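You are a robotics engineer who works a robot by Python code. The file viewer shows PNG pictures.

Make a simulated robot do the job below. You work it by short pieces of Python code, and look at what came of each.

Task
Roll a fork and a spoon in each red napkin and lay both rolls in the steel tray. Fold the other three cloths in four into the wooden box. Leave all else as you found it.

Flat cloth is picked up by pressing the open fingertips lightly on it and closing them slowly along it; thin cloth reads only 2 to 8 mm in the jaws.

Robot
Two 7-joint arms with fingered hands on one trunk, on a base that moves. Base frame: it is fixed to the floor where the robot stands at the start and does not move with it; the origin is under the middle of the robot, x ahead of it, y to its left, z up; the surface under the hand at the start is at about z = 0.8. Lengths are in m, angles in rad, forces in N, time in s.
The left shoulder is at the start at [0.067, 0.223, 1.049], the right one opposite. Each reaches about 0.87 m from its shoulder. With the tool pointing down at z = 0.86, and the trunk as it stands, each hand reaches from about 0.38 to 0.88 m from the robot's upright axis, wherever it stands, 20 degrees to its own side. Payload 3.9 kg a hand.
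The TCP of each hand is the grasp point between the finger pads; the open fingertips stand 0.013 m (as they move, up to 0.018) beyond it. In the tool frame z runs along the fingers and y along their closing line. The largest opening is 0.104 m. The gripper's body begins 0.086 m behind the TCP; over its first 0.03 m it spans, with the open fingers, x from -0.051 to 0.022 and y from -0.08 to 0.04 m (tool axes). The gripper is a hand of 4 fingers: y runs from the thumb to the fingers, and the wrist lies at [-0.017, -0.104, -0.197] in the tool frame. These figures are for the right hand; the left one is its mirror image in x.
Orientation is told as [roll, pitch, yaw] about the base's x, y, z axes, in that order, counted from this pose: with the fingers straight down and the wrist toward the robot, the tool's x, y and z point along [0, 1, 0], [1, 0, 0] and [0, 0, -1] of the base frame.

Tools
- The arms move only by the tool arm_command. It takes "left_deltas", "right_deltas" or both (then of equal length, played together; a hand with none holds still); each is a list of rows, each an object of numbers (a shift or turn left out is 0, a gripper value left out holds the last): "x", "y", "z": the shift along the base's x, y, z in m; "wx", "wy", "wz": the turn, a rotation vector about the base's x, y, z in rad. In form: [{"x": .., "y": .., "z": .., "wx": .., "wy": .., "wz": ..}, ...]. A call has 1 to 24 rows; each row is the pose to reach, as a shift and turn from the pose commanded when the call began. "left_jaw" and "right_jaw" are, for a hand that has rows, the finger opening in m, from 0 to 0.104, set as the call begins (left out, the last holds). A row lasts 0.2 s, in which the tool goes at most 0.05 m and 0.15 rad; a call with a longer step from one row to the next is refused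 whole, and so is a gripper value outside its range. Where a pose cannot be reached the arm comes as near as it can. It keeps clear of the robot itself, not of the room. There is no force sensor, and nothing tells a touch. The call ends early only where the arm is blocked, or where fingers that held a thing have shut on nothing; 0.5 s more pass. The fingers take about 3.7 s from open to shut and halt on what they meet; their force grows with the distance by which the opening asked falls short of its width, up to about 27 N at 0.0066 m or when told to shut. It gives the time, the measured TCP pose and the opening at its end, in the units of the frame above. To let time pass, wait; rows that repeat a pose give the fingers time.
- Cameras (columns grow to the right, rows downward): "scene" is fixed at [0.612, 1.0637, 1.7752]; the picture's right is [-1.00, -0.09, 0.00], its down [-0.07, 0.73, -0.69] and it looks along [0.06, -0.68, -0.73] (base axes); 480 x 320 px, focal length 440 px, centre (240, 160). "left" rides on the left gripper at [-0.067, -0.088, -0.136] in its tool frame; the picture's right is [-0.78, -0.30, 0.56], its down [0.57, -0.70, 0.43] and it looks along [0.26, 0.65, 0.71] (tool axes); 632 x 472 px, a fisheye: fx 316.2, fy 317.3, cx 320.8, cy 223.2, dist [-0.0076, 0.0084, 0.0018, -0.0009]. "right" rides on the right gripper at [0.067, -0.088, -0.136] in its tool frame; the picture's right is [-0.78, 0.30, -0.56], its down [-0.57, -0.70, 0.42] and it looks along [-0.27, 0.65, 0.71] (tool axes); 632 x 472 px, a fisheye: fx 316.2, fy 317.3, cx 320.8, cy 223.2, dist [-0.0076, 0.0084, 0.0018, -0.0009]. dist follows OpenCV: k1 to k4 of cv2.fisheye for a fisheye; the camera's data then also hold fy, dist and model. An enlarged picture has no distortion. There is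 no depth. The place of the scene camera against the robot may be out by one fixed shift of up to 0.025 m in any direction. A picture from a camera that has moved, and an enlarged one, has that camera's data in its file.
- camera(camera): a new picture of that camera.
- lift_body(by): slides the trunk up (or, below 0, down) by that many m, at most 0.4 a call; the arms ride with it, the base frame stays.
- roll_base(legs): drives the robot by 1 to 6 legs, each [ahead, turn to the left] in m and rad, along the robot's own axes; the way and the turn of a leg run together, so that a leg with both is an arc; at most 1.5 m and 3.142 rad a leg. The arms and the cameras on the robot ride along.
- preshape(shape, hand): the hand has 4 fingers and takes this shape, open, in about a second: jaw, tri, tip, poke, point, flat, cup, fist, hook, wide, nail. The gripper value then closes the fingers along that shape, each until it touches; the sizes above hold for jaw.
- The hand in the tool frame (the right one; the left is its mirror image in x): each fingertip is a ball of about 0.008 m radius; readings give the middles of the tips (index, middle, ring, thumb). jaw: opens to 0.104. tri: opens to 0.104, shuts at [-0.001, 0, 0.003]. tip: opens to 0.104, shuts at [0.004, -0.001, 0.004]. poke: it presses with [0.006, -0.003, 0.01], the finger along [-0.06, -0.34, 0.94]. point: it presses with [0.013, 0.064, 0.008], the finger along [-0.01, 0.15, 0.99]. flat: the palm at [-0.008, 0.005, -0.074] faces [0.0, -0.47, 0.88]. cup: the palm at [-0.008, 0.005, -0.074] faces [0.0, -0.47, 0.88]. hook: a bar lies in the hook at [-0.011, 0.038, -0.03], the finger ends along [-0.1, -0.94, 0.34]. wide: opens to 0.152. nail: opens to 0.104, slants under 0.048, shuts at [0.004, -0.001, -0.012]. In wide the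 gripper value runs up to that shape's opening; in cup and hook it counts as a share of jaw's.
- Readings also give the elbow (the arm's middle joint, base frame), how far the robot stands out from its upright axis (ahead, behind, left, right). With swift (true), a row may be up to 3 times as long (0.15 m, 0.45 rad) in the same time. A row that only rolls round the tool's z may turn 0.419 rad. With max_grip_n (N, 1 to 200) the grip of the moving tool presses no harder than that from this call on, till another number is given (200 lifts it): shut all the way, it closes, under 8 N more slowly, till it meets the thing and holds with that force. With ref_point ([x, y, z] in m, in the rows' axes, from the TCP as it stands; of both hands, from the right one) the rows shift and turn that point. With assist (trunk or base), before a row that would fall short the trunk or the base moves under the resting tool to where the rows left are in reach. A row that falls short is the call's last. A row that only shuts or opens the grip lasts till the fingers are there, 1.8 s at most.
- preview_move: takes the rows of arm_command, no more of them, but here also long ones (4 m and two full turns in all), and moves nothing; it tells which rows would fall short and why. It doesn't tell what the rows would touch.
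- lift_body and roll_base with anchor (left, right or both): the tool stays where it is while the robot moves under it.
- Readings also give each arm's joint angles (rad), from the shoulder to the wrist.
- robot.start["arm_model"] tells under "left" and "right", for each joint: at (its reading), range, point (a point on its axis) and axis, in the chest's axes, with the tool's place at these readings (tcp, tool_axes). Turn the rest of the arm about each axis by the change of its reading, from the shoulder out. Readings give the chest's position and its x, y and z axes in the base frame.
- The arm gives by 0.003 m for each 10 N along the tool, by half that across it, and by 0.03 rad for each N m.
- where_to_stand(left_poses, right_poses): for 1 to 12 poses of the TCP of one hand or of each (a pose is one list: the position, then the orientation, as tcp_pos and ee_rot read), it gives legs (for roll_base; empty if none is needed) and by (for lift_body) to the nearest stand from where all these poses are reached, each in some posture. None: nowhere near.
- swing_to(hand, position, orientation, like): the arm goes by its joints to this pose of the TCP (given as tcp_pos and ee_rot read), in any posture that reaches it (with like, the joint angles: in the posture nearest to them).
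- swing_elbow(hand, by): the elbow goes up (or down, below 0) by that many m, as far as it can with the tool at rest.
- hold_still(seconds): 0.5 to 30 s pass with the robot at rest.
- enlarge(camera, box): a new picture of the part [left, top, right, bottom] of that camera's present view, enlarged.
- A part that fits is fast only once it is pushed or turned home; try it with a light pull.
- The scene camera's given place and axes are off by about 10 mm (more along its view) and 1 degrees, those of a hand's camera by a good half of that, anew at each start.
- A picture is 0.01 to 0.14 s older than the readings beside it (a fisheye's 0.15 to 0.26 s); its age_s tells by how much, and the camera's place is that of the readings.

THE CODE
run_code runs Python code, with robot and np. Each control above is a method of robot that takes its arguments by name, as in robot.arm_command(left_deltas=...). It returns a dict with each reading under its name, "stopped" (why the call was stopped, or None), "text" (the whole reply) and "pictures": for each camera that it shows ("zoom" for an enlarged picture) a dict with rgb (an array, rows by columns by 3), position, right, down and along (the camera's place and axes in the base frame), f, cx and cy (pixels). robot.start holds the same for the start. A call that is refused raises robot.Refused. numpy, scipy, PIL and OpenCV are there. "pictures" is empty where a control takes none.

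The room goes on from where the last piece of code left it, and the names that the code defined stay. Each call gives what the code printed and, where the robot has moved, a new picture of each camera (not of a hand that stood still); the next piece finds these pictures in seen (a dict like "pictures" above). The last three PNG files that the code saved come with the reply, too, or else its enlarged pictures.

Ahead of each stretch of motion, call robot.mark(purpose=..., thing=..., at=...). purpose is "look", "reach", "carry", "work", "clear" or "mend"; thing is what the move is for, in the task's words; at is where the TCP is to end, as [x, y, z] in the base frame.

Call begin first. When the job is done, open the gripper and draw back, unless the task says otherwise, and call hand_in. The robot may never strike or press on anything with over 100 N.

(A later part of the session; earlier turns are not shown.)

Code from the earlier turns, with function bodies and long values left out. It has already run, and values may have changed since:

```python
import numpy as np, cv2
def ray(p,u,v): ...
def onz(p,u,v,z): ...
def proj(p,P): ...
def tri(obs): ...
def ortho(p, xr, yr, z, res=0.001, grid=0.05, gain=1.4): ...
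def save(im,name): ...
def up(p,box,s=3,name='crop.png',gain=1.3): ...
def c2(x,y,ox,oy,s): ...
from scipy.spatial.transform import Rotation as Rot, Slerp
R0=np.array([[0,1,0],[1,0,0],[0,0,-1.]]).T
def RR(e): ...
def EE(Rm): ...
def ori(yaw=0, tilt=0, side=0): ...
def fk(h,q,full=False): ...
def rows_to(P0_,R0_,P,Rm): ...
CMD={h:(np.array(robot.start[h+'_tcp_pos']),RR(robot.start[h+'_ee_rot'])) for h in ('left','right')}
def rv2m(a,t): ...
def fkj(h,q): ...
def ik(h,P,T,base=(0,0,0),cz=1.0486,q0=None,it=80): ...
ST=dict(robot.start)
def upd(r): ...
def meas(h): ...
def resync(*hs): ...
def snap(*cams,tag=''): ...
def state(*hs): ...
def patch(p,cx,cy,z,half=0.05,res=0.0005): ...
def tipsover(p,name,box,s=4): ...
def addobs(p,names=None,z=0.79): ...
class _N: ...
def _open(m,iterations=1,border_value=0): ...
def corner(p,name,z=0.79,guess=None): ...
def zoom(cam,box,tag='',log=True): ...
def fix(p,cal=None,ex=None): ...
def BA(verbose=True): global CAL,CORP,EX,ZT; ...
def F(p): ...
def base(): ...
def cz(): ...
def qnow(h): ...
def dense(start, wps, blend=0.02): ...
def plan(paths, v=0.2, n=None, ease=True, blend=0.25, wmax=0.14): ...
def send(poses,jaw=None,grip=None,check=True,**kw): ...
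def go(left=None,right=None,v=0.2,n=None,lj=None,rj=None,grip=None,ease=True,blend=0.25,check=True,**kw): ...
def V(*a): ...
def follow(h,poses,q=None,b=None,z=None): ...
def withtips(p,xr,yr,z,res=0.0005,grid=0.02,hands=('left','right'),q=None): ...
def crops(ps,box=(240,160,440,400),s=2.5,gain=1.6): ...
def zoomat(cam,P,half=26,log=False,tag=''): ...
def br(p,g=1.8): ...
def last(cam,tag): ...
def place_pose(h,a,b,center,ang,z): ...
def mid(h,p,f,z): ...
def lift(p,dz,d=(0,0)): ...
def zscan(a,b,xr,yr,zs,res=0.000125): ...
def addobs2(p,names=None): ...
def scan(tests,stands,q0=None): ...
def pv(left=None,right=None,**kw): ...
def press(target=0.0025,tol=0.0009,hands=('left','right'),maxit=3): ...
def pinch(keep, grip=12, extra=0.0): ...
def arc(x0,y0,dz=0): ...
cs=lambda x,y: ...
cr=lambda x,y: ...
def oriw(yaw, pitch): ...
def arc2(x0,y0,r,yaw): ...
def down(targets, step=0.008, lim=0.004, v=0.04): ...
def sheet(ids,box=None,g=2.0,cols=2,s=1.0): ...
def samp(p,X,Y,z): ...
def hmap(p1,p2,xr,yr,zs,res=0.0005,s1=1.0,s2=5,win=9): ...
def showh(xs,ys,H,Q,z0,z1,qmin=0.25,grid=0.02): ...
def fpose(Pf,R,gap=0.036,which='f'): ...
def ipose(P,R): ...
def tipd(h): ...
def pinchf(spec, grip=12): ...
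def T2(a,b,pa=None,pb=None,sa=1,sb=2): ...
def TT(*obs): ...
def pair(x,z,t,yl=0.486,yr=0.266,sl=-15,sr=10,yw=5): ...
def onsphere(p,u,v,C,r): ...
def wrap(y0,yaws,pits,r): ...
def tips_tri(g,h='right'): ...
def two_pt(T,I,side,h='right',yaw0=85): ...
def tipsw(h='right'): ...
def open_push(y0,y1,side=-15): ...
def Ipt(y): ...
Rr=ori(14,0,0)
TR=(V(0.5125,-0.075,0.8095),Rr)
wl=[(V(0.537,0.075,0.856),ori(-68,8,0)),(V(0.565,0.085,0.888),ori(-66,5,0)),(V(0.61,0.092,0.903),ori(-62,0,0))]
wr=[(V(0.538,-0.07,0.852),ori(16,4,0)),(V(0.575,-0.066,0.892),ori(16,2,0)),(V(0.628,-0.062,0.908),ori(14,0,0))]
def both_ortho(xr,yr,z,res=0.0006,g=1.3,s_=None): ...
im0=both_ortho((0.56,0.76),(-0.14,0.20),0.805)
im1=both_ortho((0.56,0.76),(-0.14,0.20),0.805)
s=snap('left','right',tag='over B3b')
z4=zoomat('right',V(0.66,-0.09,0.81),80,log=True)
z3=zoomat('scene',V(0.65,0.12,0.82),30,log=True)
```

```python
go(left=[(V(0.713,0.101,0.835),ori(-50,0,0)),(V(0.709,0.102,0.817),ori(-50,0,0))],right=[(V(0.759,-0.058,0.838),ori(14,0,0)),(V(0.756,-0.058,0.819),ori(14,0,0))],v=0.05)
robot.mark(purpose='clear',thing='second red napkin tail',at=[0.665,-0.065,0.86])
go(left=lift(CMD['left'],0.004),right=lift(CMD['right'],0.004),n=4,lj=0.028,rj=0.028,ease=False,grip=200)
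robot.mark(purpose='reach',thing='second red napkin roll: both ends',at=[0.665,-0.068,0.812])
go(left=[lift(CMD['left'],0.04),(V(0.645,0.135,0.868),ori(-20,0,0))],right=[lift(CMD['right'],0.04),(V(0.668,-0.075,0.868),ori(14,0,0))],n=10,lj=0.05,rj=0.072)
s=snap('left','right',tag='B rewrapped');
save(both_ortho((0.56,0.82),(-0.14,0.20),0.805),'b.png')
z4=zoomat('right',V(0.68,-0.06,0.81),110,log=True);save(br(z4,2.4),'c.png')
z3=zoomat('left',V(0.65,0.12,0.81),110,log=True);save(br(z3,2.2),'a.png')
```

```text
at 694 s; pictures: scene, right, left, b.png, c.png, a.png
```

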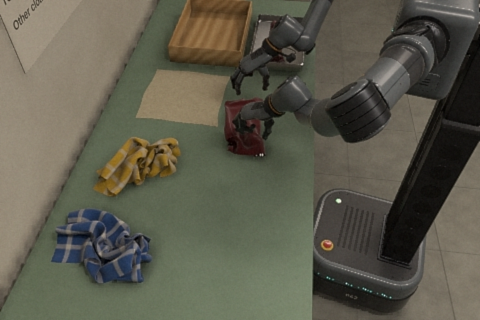

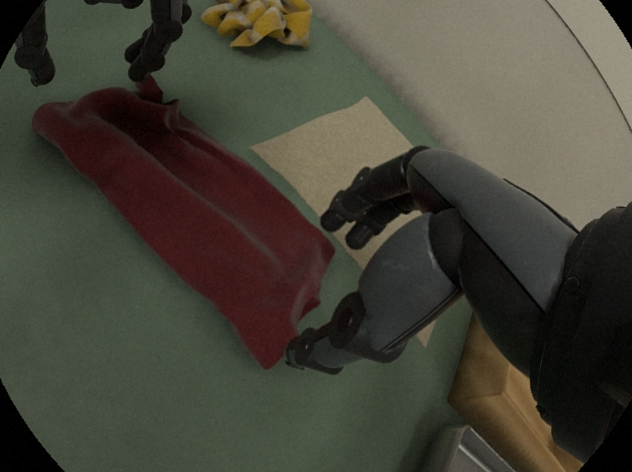

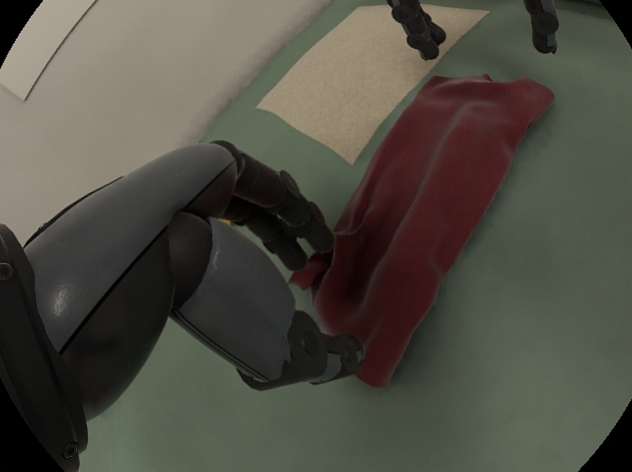

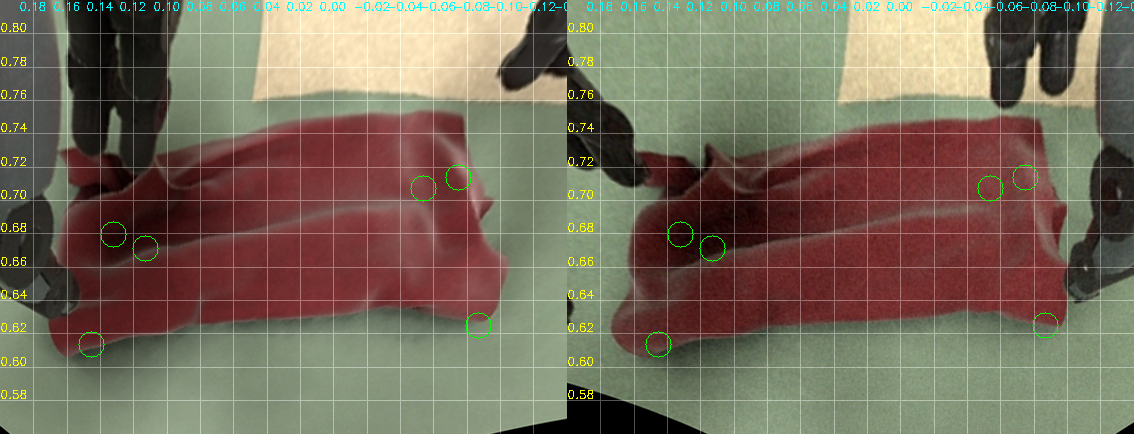

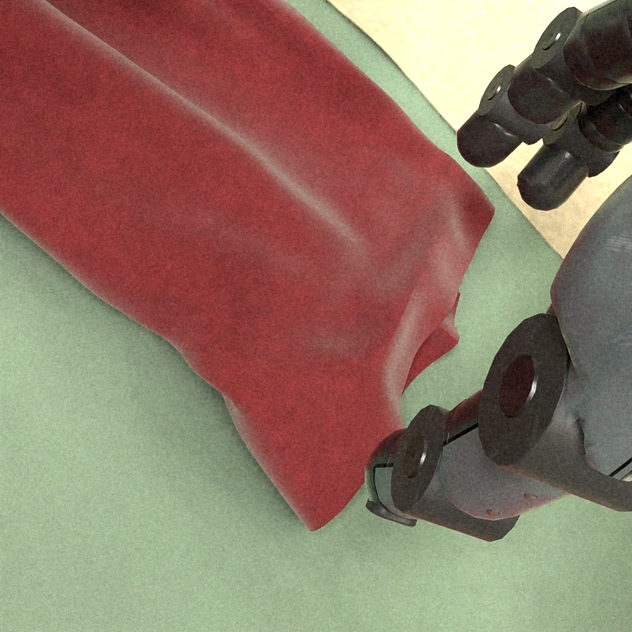

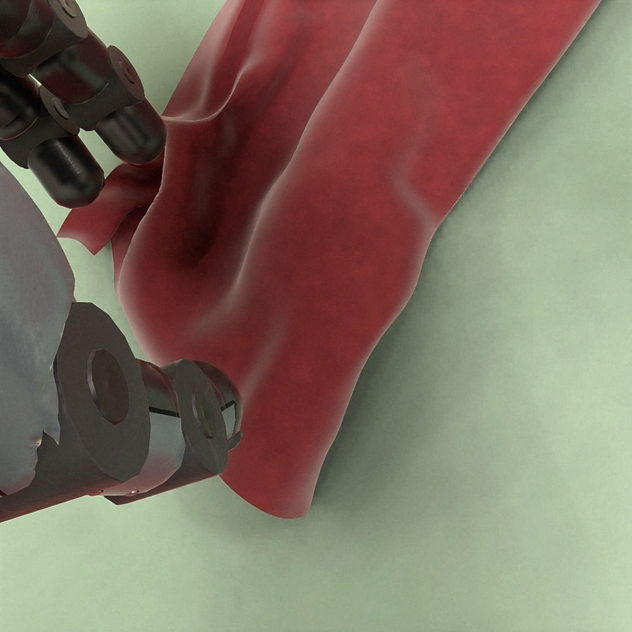

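```python
tests=[('left','scrape',V(0.44,-0.365,0.89),ori(-6,0,0)),('left','lay',V(0.53,-0.365,0.815),ori(-6,8,0)),('right','scrape',V(0.44,-0.55,0.89),ori(6,0,0)),('right','lay',V(0.53,-0.55,0.815),ori(6,8,0))]
b=base()
scan(tests,[((b[0],b[1],th),1.207) for th in (-0.6,-0.8,-1.0,-1.15)])
print()
scan(tests,[((0.167+0.2*np.cos(-1.3),0.024+0.2*np.sin(-1.3),th),1.207) for th in (-0.3,-0.5,-0.7)]+[((0.12,-0.3,-0.3),1.207)])
print(ST.keys())
print([ (k,ST[k]) for k in ST if 'stands' in k or 'out' in k])
def tp(P,Rm):
    r=Rot.from_matrix(Rm@R0.T).as_euler('xyz');return list(map(float,P))+list(map(float,r))
print(robot.where_to_stand(left_poses=[tp(*t[2:]) for t in tests[:2]],right_poses=[tp(*t[2:]) for t in tests[2:]])['text'])
```

```text
left  scrape  | e0.004 m0.03 j4 1.4 el 0.43,0.99 | e0.000 m0.05 j4 1.5 el 0.37,0.96 | e0.000 m0.08 j4 1.7 el 0.35,0.94 | e0.000 m0.09 j4 1.8 el 0.33,0.94
 left     lay  | e0.000 m0.28 j4 1.2 el 0.45,0.98 | e0.000 m0.30 j4 1.4 el 0.42,0.95 | e0.000 m0.31 j4 1.6 el 0.40,0.93 | e0.000 m0.33 j4 1.7 el 0.39,0.92
right  scrape  | e0.000 m0.59 j4 1.9 el 0.01,1.10 | e0.000 m0.74 j4 1.8 el 0.01,1.08 | e0.000 m0.95 j4 1.6 el 0.02,1.08 | e0.000 m0.91 j4 1.4 el 0.03,1.09
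right     lay  | e0.000 m0.91 j4 1.6 el 0.08,1.06 | e0.000 m1.11 j4 1.4 el 0.09,1.05 | e0.000 m0.82 j4 1.1 el 0.10,1.06 | e0.000 m0.55 j4 0.8 el 0.13,1.08

 left  scrape  | e0.000 m0.17 j4 1.9 el 0.22,0.95 | e0.000 m0.19 j4 2.0 el 0.24,0.96 | e0.000 m0.22 j4 2.1 el 0.26,0.96 | e0.000 m0.21 j4 2.3 el 0.14,0.94
 left     lay  | e0.000 m0.34 j4 1.8 el 0.31,0.92 | e0.000 m0.38 j4 1.9 el 0.32,0.92 | e0.000 m0.42 j4 2.0 el 0.33,0.93 | e0.000 m0.43 j4 2.1 el 0.24,0.92
right  scrape  | e0.103 m0.03 j4 2.5 el 0.00,1.02 | e0.054 m0.03 j4 2.5 el -0.01,1.13 | e0.000 m0.04 j4 2.5 el -0.01,1.06 | e0.051 m0.03 j4 2.5 el 0.02,0.98
right     lay  | e0.000 m0.23 j4 2.3 el 0.09,1.13 | e0.000 m0.28 j4 2.2 el 0.06,1.06 | e0.000 m0.39 j4 2.1 el 0.05,1.02 | e0.000 m0.33 j4 2.2 el 0.09,1.00
dict_keys(['stopped', 'text', 'time', 'left_tcp_pos', 'left_ee_rot', 'left_finger_gap', 'left_shape', 'left_fingertips', 'left_joint angles', 'left_elbow', 'right_tcp_pos', 'right_ee_rot', 'right_finger_gap', 'right_shape', 'right_fingertips', 'right_joint angles', 'right_elbow', 'trunk travel left (down, up)', 'robot x, y, heading', 'stands out', 'chest position', 'chest axes', 'pictures', 'arm_model', "left joints allow a turn about the tool's z of", "right joints allow a turn about the tool's z of"])
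[('stands out', [0.58, 0.24, 0.58, 0.43]), ("left joints allow a turn about the tool's z of", [0.698, -1.745]), ("right joints allow a turn about the tool's z of", [1.92, -0.698])]
legs: [[0.0, -0.785], [0.1061, 0.0], [0.0, 0.785]]
by: 0.0
at 694 s; pictures: scene
```

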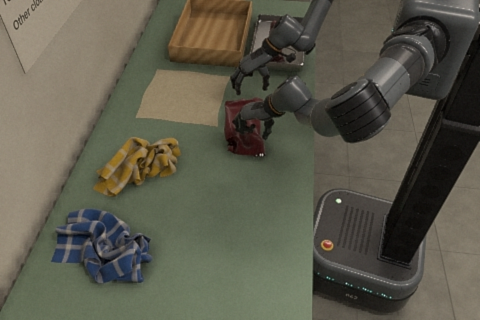

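```python
qL=np.array([0.64,1.79,-1.45,2.45,0.13,-0.57,1.45]);qR=qnow('right')
def scan2(tests,stands):
    print(' '*14+''.join(' | %-27s'%str(np.round(b,2)) for b,z in stands))
    for h,n,P,T in tests:
        o='%5s %7s '%(h,n)
        for b,z in stands:
            q,e,m,el=ik(h,P,T,b,z,qnow(h))
            o+=' | e%.3f m%.2f j4 %.1f el %.2f,%.2f'%(e,m,q[3],el[0],el[2])
        print(o)
scan2(tests,[((0.10,-0.20,-0.5),1.207),((0.08,-0.25,-0.5),1.207),((0.06,-0.30,-0.4),1.207),((0.04,-0.38,-0.2),1.207)])
scan2(tests,[((0.10,-0.15,-0.7),1.207),((0.06,-0.2,-0.6),1.207),((0.02,-0.25,-0.4),1.207),((0.0,-0.15,-0.6),1.207)])
```

```text
| [ 0.1 -0.2 -0.5]            | [ 0.08 -0.25 -0.5 ]         | [ 0.06 -0.3  -0.4 ]         | [ 0.04 -0.38 -0.2 ]        
 left  scrape  | e0.000 m0.12 j4 2.4 el 0.56,1.13 | e0.000 m0.03 j4 2.5 el 0.50,1.07 | e0.008 m0.03 j4 2.5 el 0.42,1.04 | e0.019 m0.03 j4 2.5 el 0.33,1.06
 left     lay  | e0.000 m0.29 j4 2.0 el 0.47,0.99 | e0.000 m0.37 j4 2.1 el 0.44,1.01 | e0.000 m0.35 j4 2.2 el 0.40,1.03 | e0.000 m0.37 j4 2.1 el 0.33,1.05
right  scrape  | e0.000 m0.14 j4 2.4 el 0.04,1.19 | e0.000 m0.15 j4 2.4 el 0.05,1.16 | e0.000 m0.12 j4 2.4 el 0.09,1.14 | e0.000 m0.05 j4 2.5 el 0.16,1.12
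right     lay  | e0.000 m0.57 j4 1.9 el 0.10,1.11 | e0.000 m0.58 j4 1.9 el 0.10,1.08 | e0.000 m0.55 j4 2.0 el 0.13,1.07 | e0.000 m0.48 j4 2.0 el 0.18,1.06
               | [ 0.1  -0.15 -0.7 ]         | [ 0.06 -0.2  -0.6 ]         | [ 0.02 -0.25 -0.4 ]         | [ 0.   -0.15 -0.6 ]        
 left  scrape  | e0.000 m0.12 j4 2.4 el 0.59,1.15 | e0.000 m0.09 j4 2.4 el 0.53,1.12 | e0.000 m0.16 j4 2.4 el 0.45,1.12 | e0.000 m0.31 j4 2.2 el 0.48,1.15
 left     lay  | e0.000 m0.22 j4 2.0 el 0.51,1.01 | e0.000 m0.35 j4 2.1 el 0.47,1.03 | e0.000 m0.52 j4 2.0 el 0.40,1.04 | e0.000 m0.47 j4 1.9 el 0.44,1.05
right  scrape  | e0.000 m0.36 j4 2.2 el 0.01,1.17 | e0.000 m0.33 j4 2.2 el 0.02,1.16 | e0.000 m0.26 j4 2.3 el 0.05,1.16 | e0.000 m0.61 j4 1.9 el 0.00,1.16
right     lay  | e0.000 m0.78 j4 1.7 el 0.07,1.10 | e0.000 m0.77 j4 1.7 el 0.08,1.09 | e0.000 m0.70 j4 1.8 el 0.10,1.09 | e0.000 m1.07 j4 1.4 el 0.07,1.10
at 694 s; pictures: none, as the robot has not moved
```

```python
Rl=ori(4,0,0);Rr=ori(12,0,0)
TL=(V(0.639,0.123,0.8115),Rl);TR=(V(0.664,-0.058,0.8135),Rr)
go(left=[lift(TL,0.035,(0.001,0.003)),lift(TL,0.012)],right=[lift(TR,0.035),lift(TR,0.012)],v=0.06,lj=0.055)
down({'left':TL,'right':TR},step=0.006,lim=0.003)
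print(meas('left')[0]-CMD['left'][0],meas('right')[0]-CMD['right'][0],tipsw('left'),tipsw('right'))
s=snap('left','right',tag='down B3');
save(both_ortho((0.56,0.78),(-0.14,0.20),0.805),'b.png')
z4=zoomat('right',V(0.665,-0.06,0.81),120,log=True);save(br(z4,2.4),'c.png')
z3=zoomat('scene',V(0.645,0.14,0.81),22,log=True);save(br(z3,2.2),'a.png')
```

```text
[ 0.0002 -0.0015  0.0003] [-0.0003  0.      0.0009] {'index': array([0.6743, 0.1139, 0.8078]), 'middle': array([0.6738, 0.1351, 0.8083]), 'ring': array([0.6297, 0.1509, 0.8664]), 'thumb': array([0.6024, 0.1193, 0.8096])} {'index': array([ 0.7035, -0.0381,  0.8103]), 'middle': array([ 0.7092, -0.0592,  0.8104]), 'ring': array([ 0.6626, -0.0891,  0.8681]), 'thumb': array([ 0.6201, -0.0684,  0.8117])}
at 697 s; pictures: scene, right, left, b.png, c.png, a.png
```

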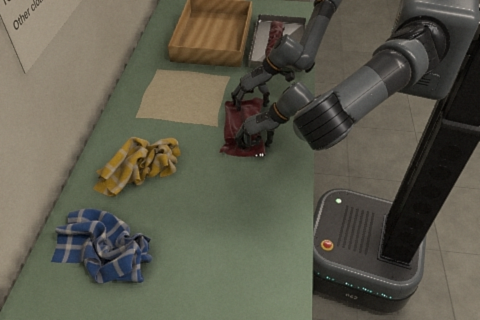

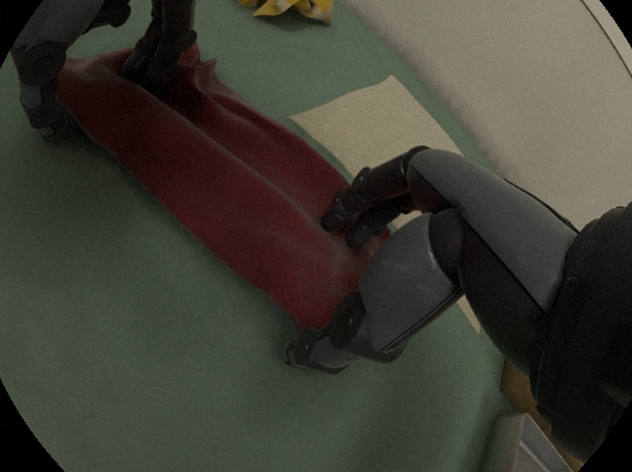

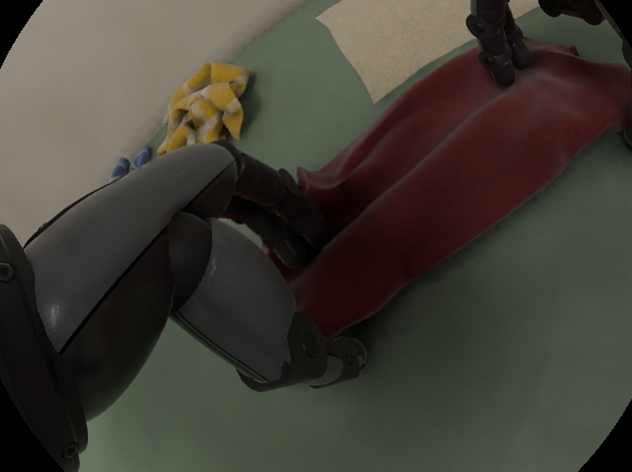

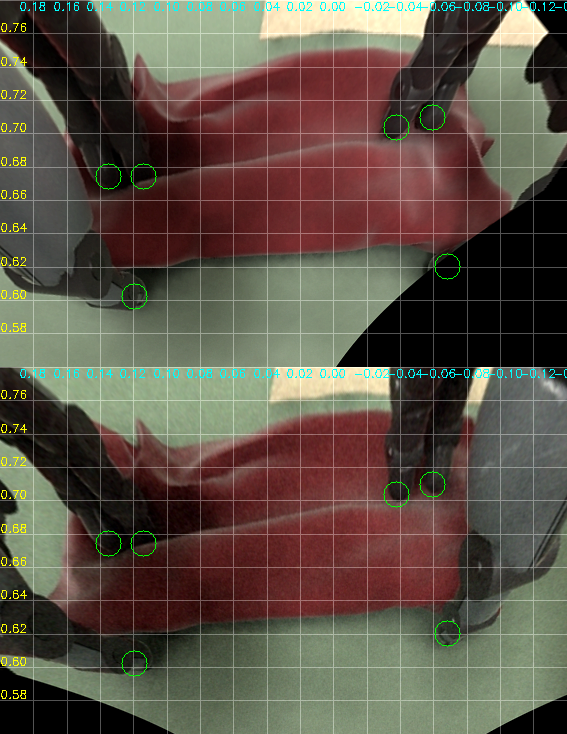

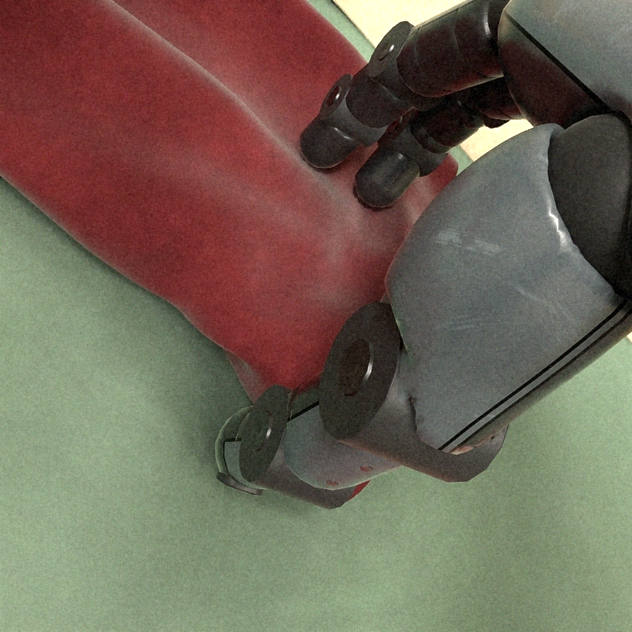

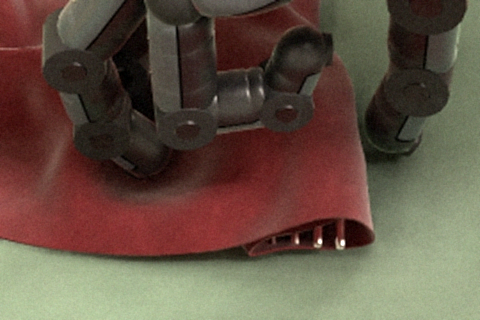

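```python
L=CMD['left'];Rr_=CMD['right']
N=10
send({'left':[(L[0]+V(-0.003,0,-0.001)*min(1,k/6),L[1]) for k in range(1,N+1)],'right':[(Rr_[0]+V(0,-0.006,-0.001)*min(1,k/4),Rr_[1]) for k in range(1,N+1)]},{'left':0,'right':0},5)
print(tipd('left'),tipd('right'),ST['left_finger_gap'],ST['right_finger_gap'],ST['time'])
s=snap('left','right',tag='grip B3');
z4=zoomat('right',V(0.665,-0.06,0.81),120,log=True);save(br(z4,2.4),'c.png')
z3=zoomat('scene',V(0.645,0.14,0.81),22,log=True);save(br(z3,2.2),'a.png')
save(both_ortho((0.56,0.78),(-0.14,0.20),0.805),'b.png')
```

```text
(np.float64(0.0176), np.float64(0.0159)) (np.float64(0.0232), np.float64(0.0209)) 0.0 0.0 700.3
at 701 s; pictures: scene, right, left, c.png, a.png, b.png
```

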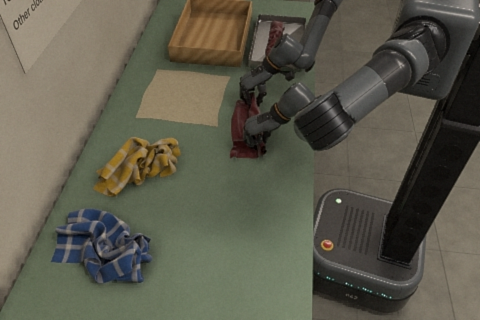

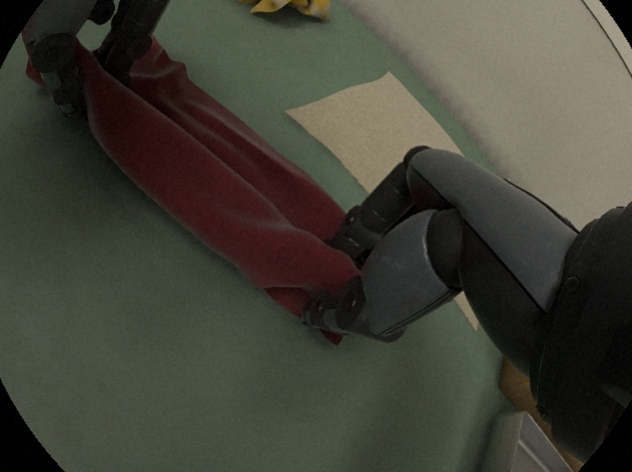

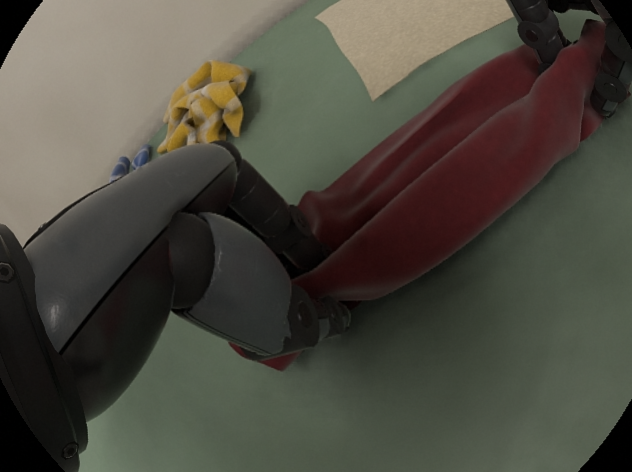

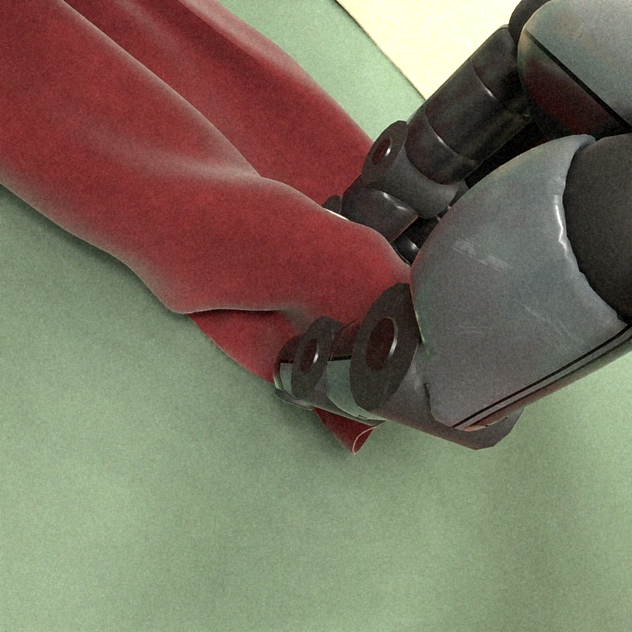

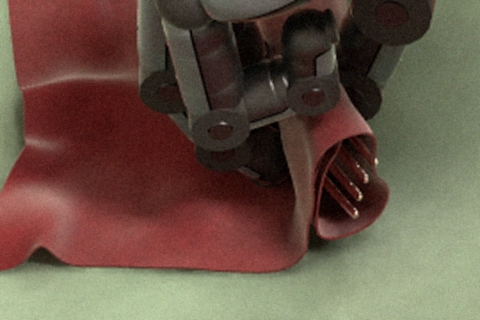

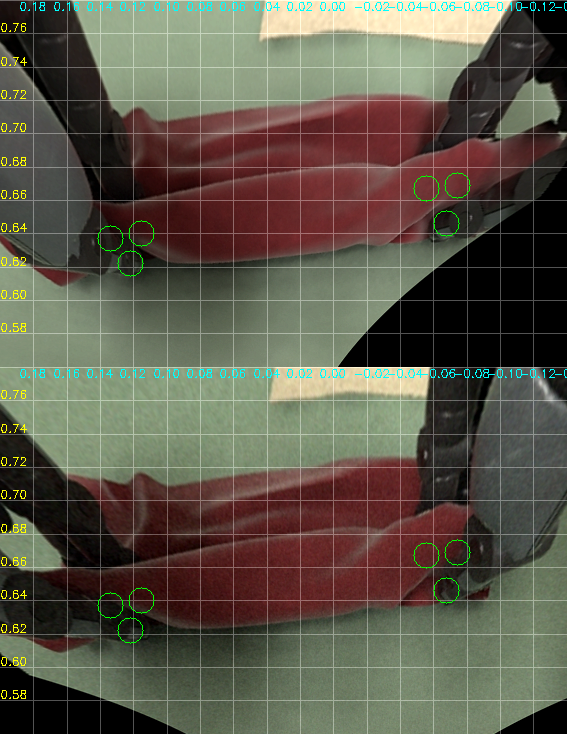

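```python
robot.mark(purpose='carry',thing='second red napkin roll into the steel tray',at=[0.53,-0.55,0.815])
L=CMD['left'];Rr_=CMD['right']
go(left=[lift(L,0.03),lift(L,0.105,(-0.01,-0.002))],right=[lift(Rr_,0.03),lift(Rr_,0.103,(-0.012,0))],v=0.06,lj=0,rj=0,grip=7)
print(tipd('left'),tipd('right'))
s=snap('left','right',tag='lift B3');
z3=zoomat('scene',V(0.645,0.08,0.88),36,log=True);save(br(z3,2.2),'a.png')
save(br(s['left'],1.9),'b.png');save(br(s['right'],1.9),'c.png')
```

```text
(np.float64(0.0162), np.float64(0.0145)) (np.float64(0.0209), np.float64(0.0195))
at 704 s; pictures: scene, right, left, a.png, b.png, c.png
```

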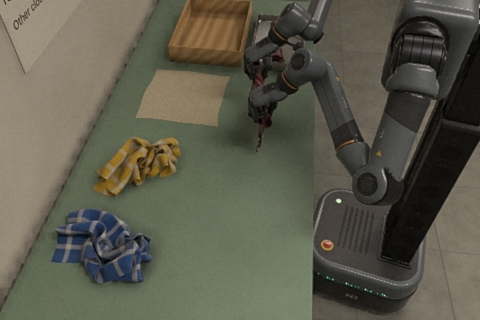

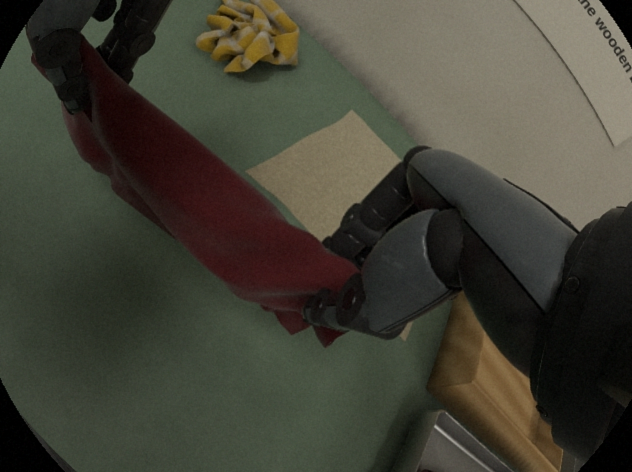

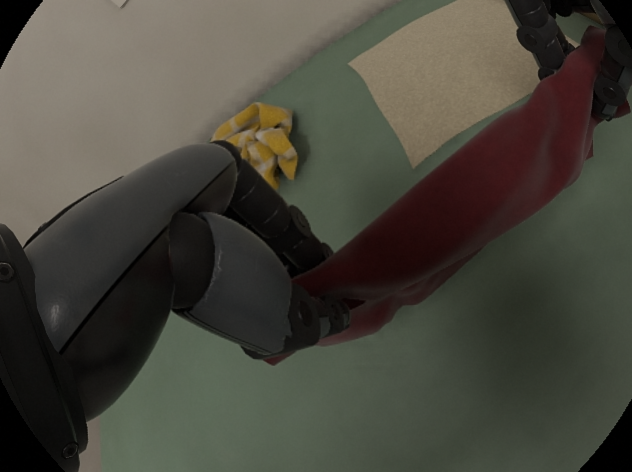

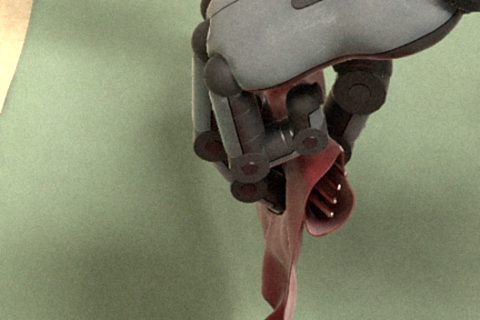

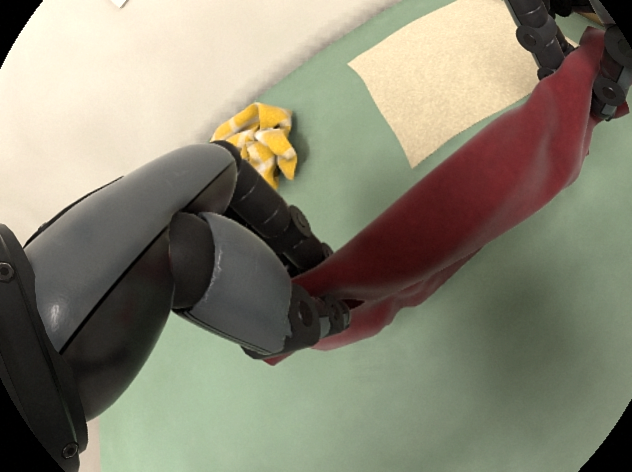

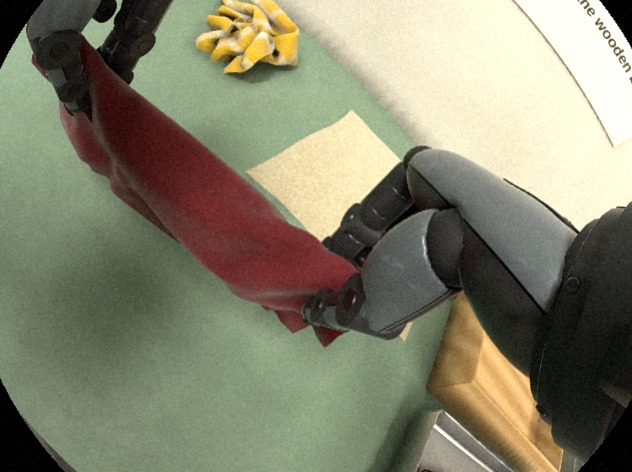

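```python
state()
z3=zoomat('scene',V(0.63,0.14,0.85),40,log=True);save(br(z3,2.2),'a.png')
scan2(tests,[((0.025,-0.17,-0.56),1.207),((0.0,-0.2,-0.45),1.207),((0.167,0.024,-1.0),1.207)])
```

```text
t 703.5 stopped None base [0.167, 0.0238, -0.262] chest z 1.2077
left pos [0.6259, 0.1201, 0.9156] err [-0.0001 -0.0009  0.0001] rot [0.0, 0.003, 0.073] gap 0.0 q [-0.059, 0.775, -0.553, 2.51, 0.021, -1.682, 1.157] elb [0.349, 0.405, 0.9891]
   tips [[-0.0074, 0.0033, 0.0044], [0.0115, 0.0016, 0.0043], [0.0299, -0.0039, -0.0639], [-0.0001, -0.0129, 0.0043]]
right pos [0.652, -0.0645, 0.9155] err [ 0.     -0.0005  0.    ] rot [0.002, -0.005, 0.215] gap 0.0 q [1.138, 0.827, -1.457, 2.149, 0.559, -1.136, 1.309] elb [0.393, -0.4138, 1.151]
   tips [[0.0067, 0.0034, 0.0043], [-0.0113, 0.002, 0.0053], [-0.0294, -0.006, -0.0599], [-0.0009, -0.0175, 0.0037]]
               | [ 0.02 -0.17 -0.56]         | [ 0.   -0.2  -0.45]         | [ 0.17  0.02 -1.  ]        
 left  scrape  | e0.000 m0.24 j4 2.0 el 0.21,0.92 | e0.000 m0.23 j4 2.0 el 0.22,0.92 | e0.000 m0.08 j4 1.7 el 0.35,0.94
 left     lay  | e0.000 m0.51 j4 1.8 el 0.29,0.93 | e0.000 m0.56 j4 1.8 el 0.28,0.94 | e0.000 m0.31 j4 1.6 el 0.40,0.93
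right  scrape  | e0.000 m0.45 j4 2.1 el 0.01,1.16 | e0.000 m0.41 j4 2.1 el 0.03,1.17 | e0.000 m0.93 j4 1.6 el 0.02,1.16
right     lay  | e0.000 m0.90 j4 1.6 el 0.08,1.10 | e0.000 m0.86 j4 1.7 el 0.08,1.10 | e0.000 m0.92 j4 1.1 el 0.10,1.09
at 704 s; pictures: a.png
```

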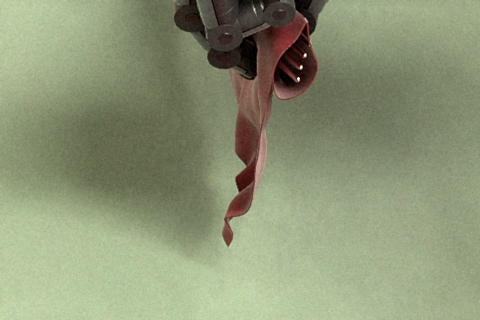

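```python
go(left=lift(CMD['left'],0.04,(0.035,0)),right=lift(CMD['right'],0.04,(0.035,0)),v=0.08)
relL,relR=CMD['left'],CMD['right'];b0=base()
r=upd(robot.roll_base(legs=[[0.0,1.2],[-0.25,0.0],[0.0,-1.48]]));print(r['stopped']);resync()
state();print(tipd('left'),tipd('right'))
s=snap('left','right','scene',tag='at tray B');save(br(s['right'],1.9),'c.png')
```

```text
None
t 714.4 stopped None base [0.0177, -0.175, -0.553] chest z 1.2076
left pos [0.5204, -0.228, 0.9555] err [0. 0. 0.] rot [0.0, 0.001, -0.227] gap 0.0 q [0.084, 0.745, -0.45, 2.475, 0.166, -1.775, 1.087] elb [0.338, 0.1082, 0.989]
   tips [[-0.0074, 0.0033, 0.0044], [0.0115, 0.0016, 0.0043], [0.0299, -0.0039, -0.0639], [0.0001, -0.0115, 0.0032]]
right pos [0.4927, -0.4118, 0.956] err [0. 0. 0.] rot [0.002, -0.003, -0.077] gap 0.0 q [1.222, 0.803, -1.379, 2.072, 0.716, -1.145, 1.222] elb [0.127, -0.6571, 1.172]
   tips [[0.0067, 0.0034, 0.0043], [-0.0113, 0.002, 0.0053], [-0.0294, -0.006, -0.0599], [-0.0009, -0.0175, 0.0037]]
(np.float64(0.0148), np.float64(0.0131)) (np.float64(0.0209), np.float64(0.0195))
at 714 s; pictures: scene, right, left, c.png
```

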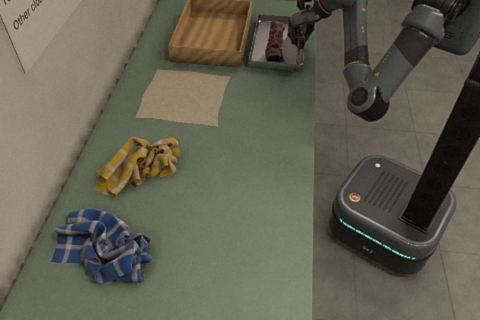

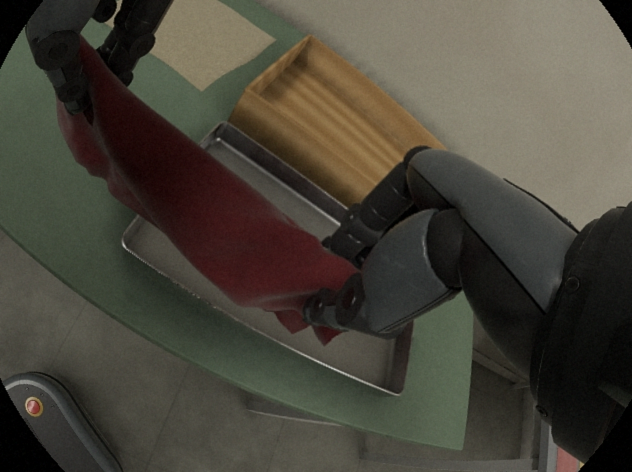

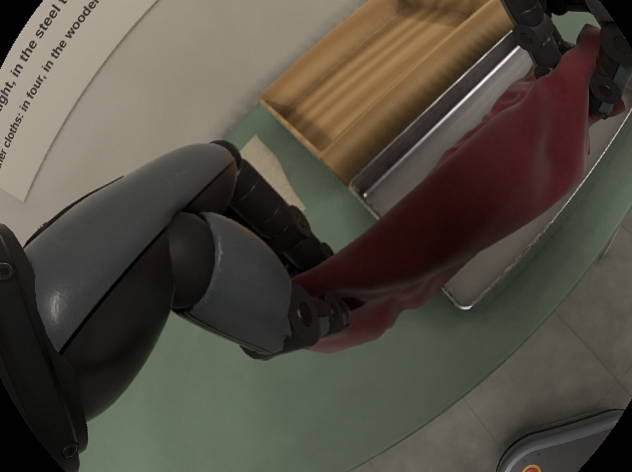

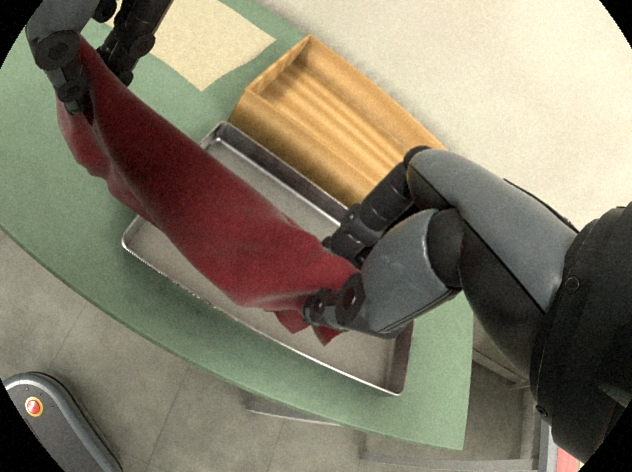

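```python
p=fix(s['right'])
for uv in ((122,243),(403,394),(222,123)): print(np.round(onz(p,*uv,0.825),4))
print(np.round(onz(fix(s['left']),466,308,0.825),4), 'table edge',np.round(onz(p,300,412,0.797),4))
L0,R0_=CMD['left'],CMD['right'];M0=(L0[0]+R0_[0])/2;d=L0[0]-R0_[0];yaw0=np.degrees(np.arctan2(-d[0],d[1]));print(yaw0,np.linalg.norm(d))
def pair(x,y,z,yaw=-2,tilt=0):
    Rz=Rot.from_euler('z',yaw,degrees=True).as_matrix();Q=Rz@Rot.from_euler('y',-tilt,degrees=True).as_matrix()@Rot.from_euler('z',-yaw0,degrees=True).as_matrix()
    return [(V(x,y,z)+Q@(H[0]-M0),Q@H[1]) for H in (L0,R0_)]
W=[pair(0.455,-0.41,0.953,-5),pair(0.432,-0.46,0.93),pair(0.432,-0.46,0.895),pair(0.48,-0.46,0.885),pair(0.525,-0.46,0.868)]
pv(left=[w[0] for w in W]+[pair(0.535,-0.46,0.82,-2,10)[0]],right=[w[1] for w in W]+[pair(0.535,-0.46,0.82,-2,10)[1]])
```

```text
[ 0.4998 -0.2797  0.825 ]
[ 0.4837 -0.6214  0.825 ]
[ 0.6924 -0.2884  0.825 ]
[ 0.4986 -0.2781  0.825 ] table edge [ 0.4341 -0.506   0.797 ]
-8.570394511275321 0.1858762491551839
10 every row is in reach
at 714 s; pictures: scene
```

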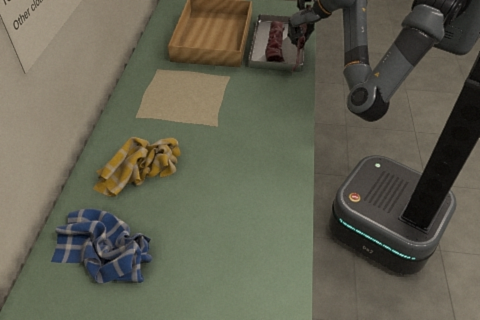

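```python
yc=-0.454
W=[pair(0.458,-0.40,0.953,-5),pair(0.436,yc,0.93,-2.6),pair(0.436,yc,0.895,-2.6),pair(0.48,yc,0.885,-2.6),pair(0.522,yc,0.872,-2.6)]
go(left=[w[0] for w in W],right=[w[1] for w in W],v=0.08)
print(tipd('left'),tipd('right'))
s=snap('left','right',tag='trail B');
z3=zoomat('scene',V(0.54,-0.38,0.84),36,log=True);save(br(z3,1.7),'a.png')
save(both_ortho((0.44,0.72),(-0.65,-0.25),0.825,res=0.0007),'b.png')
```

```text
(np.float64(0.0148), np.float64(0.0135)) (np.float64(0.0209), np.float64(0.0195))
at 719 s; pictures: scene, right, left, a.png, b.png
```

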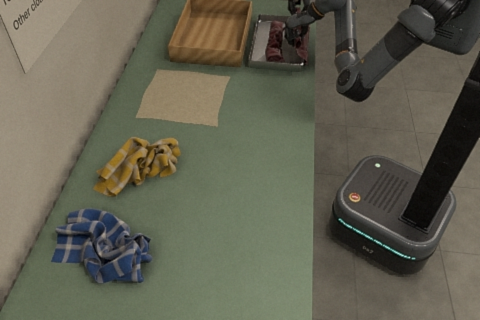

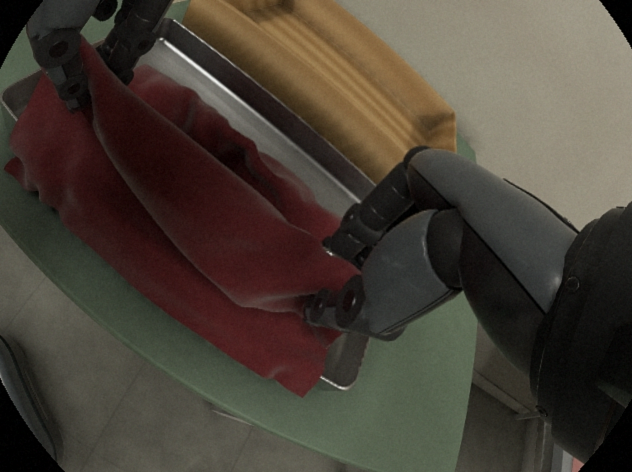

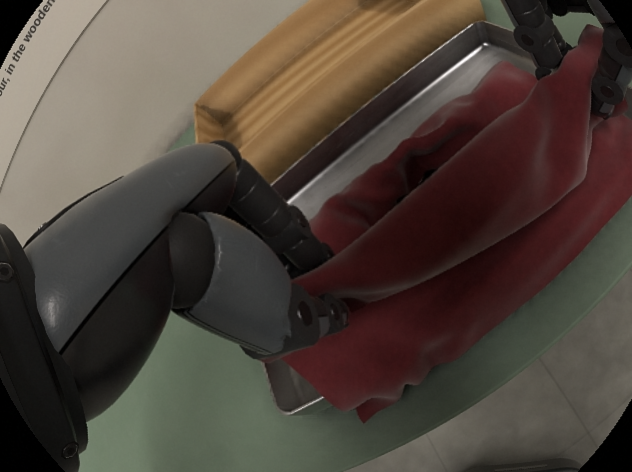

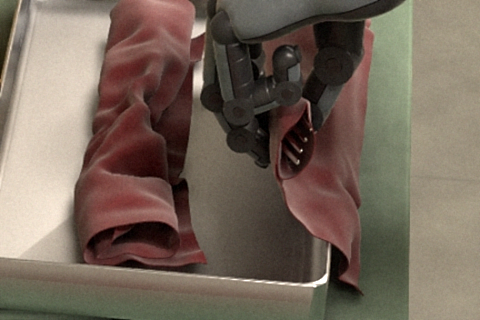

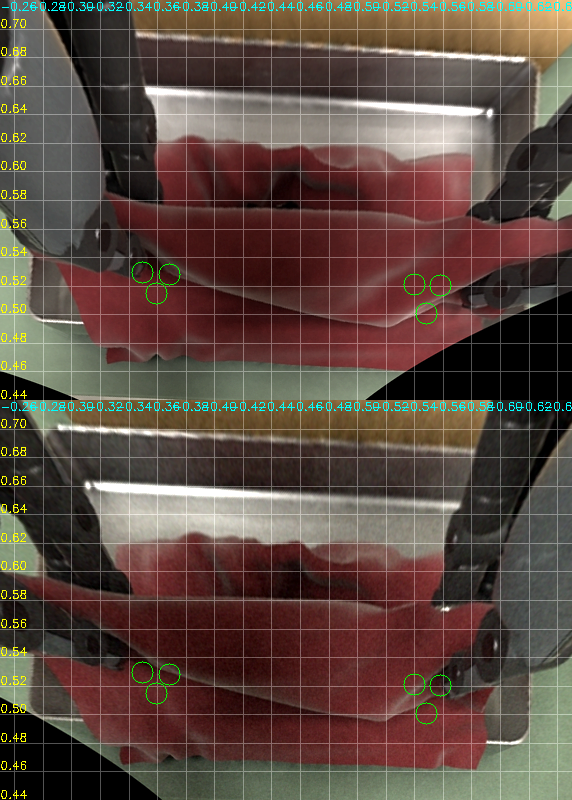

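```python
W=[pair(0.548,yc,0.855,-2.6),pair(0.556,yc,0.826,-2.6,5)]
go(left=[w[0] for w in W],right=[w[1] for w in W],v=0.05)
print(tipd('left'),tipd('right'),meas('left')[0]-CMD['left'][0],meas('right')[0]-CMD['right'][0])
s=snap('left','right',tag='lay B');
z3=zoomat('scene',V(0.55,-0.36,0.83),30,log=True);save(br(z3,1.7),'a.png')
save(both_ortho((0.44,0.72),(-0.65,-0.25),0.82,res=0.0007),'b.png')
```

```text
(np.float64(0.0171), np.float64(0.0139)) (np.float64(0.0213), np.float64(0.0195)) [-0.0004 -0.     -0.0002] [ 0.      0.0002 -0.    ]
at 722 s; pictures: scene, right, left, a.png, b.png
```

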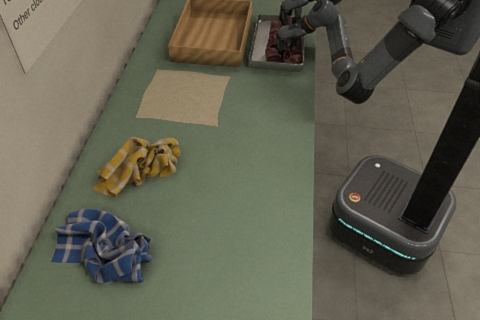

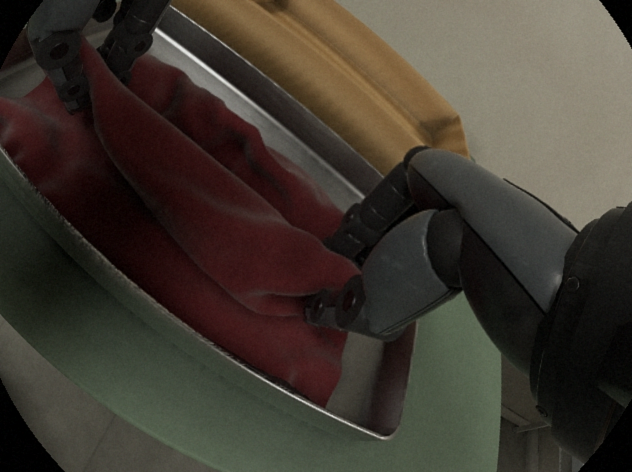

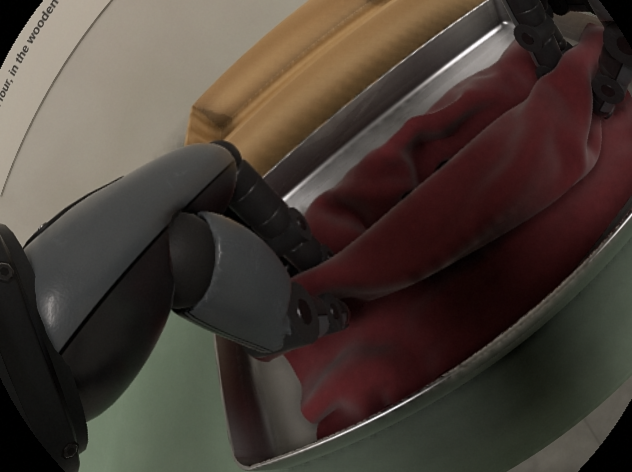

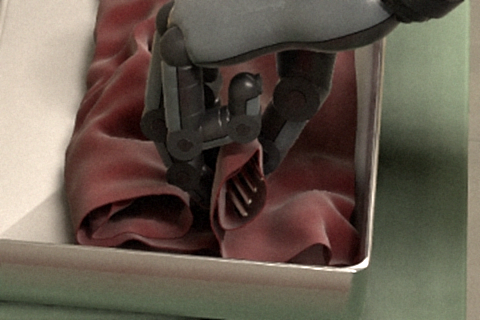

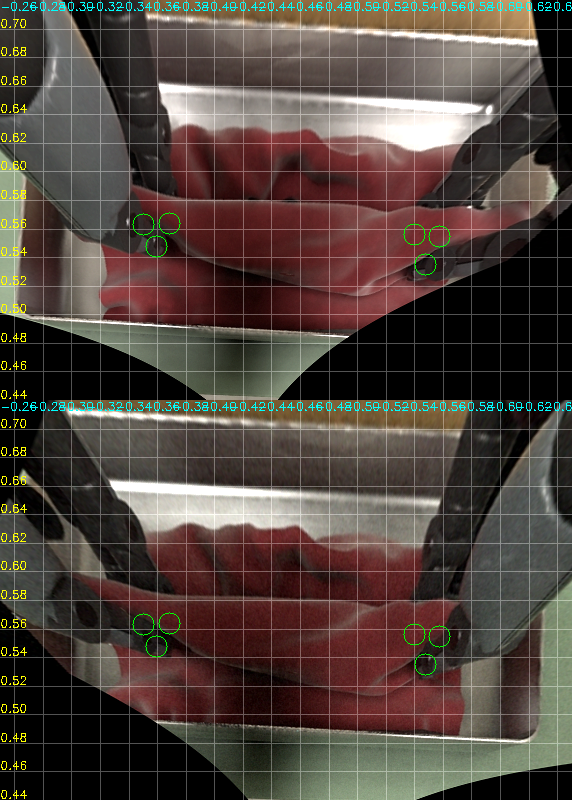

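```python
robot.mark(purpose='work',thing='second red napkin roll: roll it over its tail',at=[0.535,-0.547,0.823])
W=[pair(0.548,yc,0.824,-2.6,14),pair(0.538,yc,0.823,-2.6,23)]
go(left=[w[0] for w in W],right=[w[1] for w in W],v=0.03)
print(tipd('left'),tipd('right'),meas('left')[0]-CMD['left'][0],meas('right')[0]-CMD['right'][0],tipsw('left'),tipsw('right'))
s=snap('left','right',tag='rolled B');
z3=zoomat('scene',V(0.55,-0.36,0.83),26,log=True);save(br(z3,1.8),'a.png')
save(br(s['left'],1.9),'b.png');save(br(s['right'],1.9),'c.png')
```

```text
(np.float64(0.0159), np.float64(0.0127)) (np.float64(0.0203), np.float64(0.0203)) [-0.0002  0.0002  0.0002] [0.0002 0.0002 0.0009] {'index': array([ 0.5472, -0.3683,  0.8201]), 'middle': array([ 0.5465, -0.3505,  0.8188]), 'ring': array([ 0.517 , -0.3292,  0.8802]), 'thumb': array([ 0.533 , -0.3582,  0.8157])} {'index': array([ 0.5379, -0.5393,  0.8211]), 'middle': array([ 0.5387, -0.5584,  0.8209]), 'ring': array([ 0.5049, -0.5761,  0.8814]), 'thumb': array([ 0.5193, -0.5481,  0.8139])}
at 723 s; pictures: scene, right, left, a.png, b.png, c.png
```

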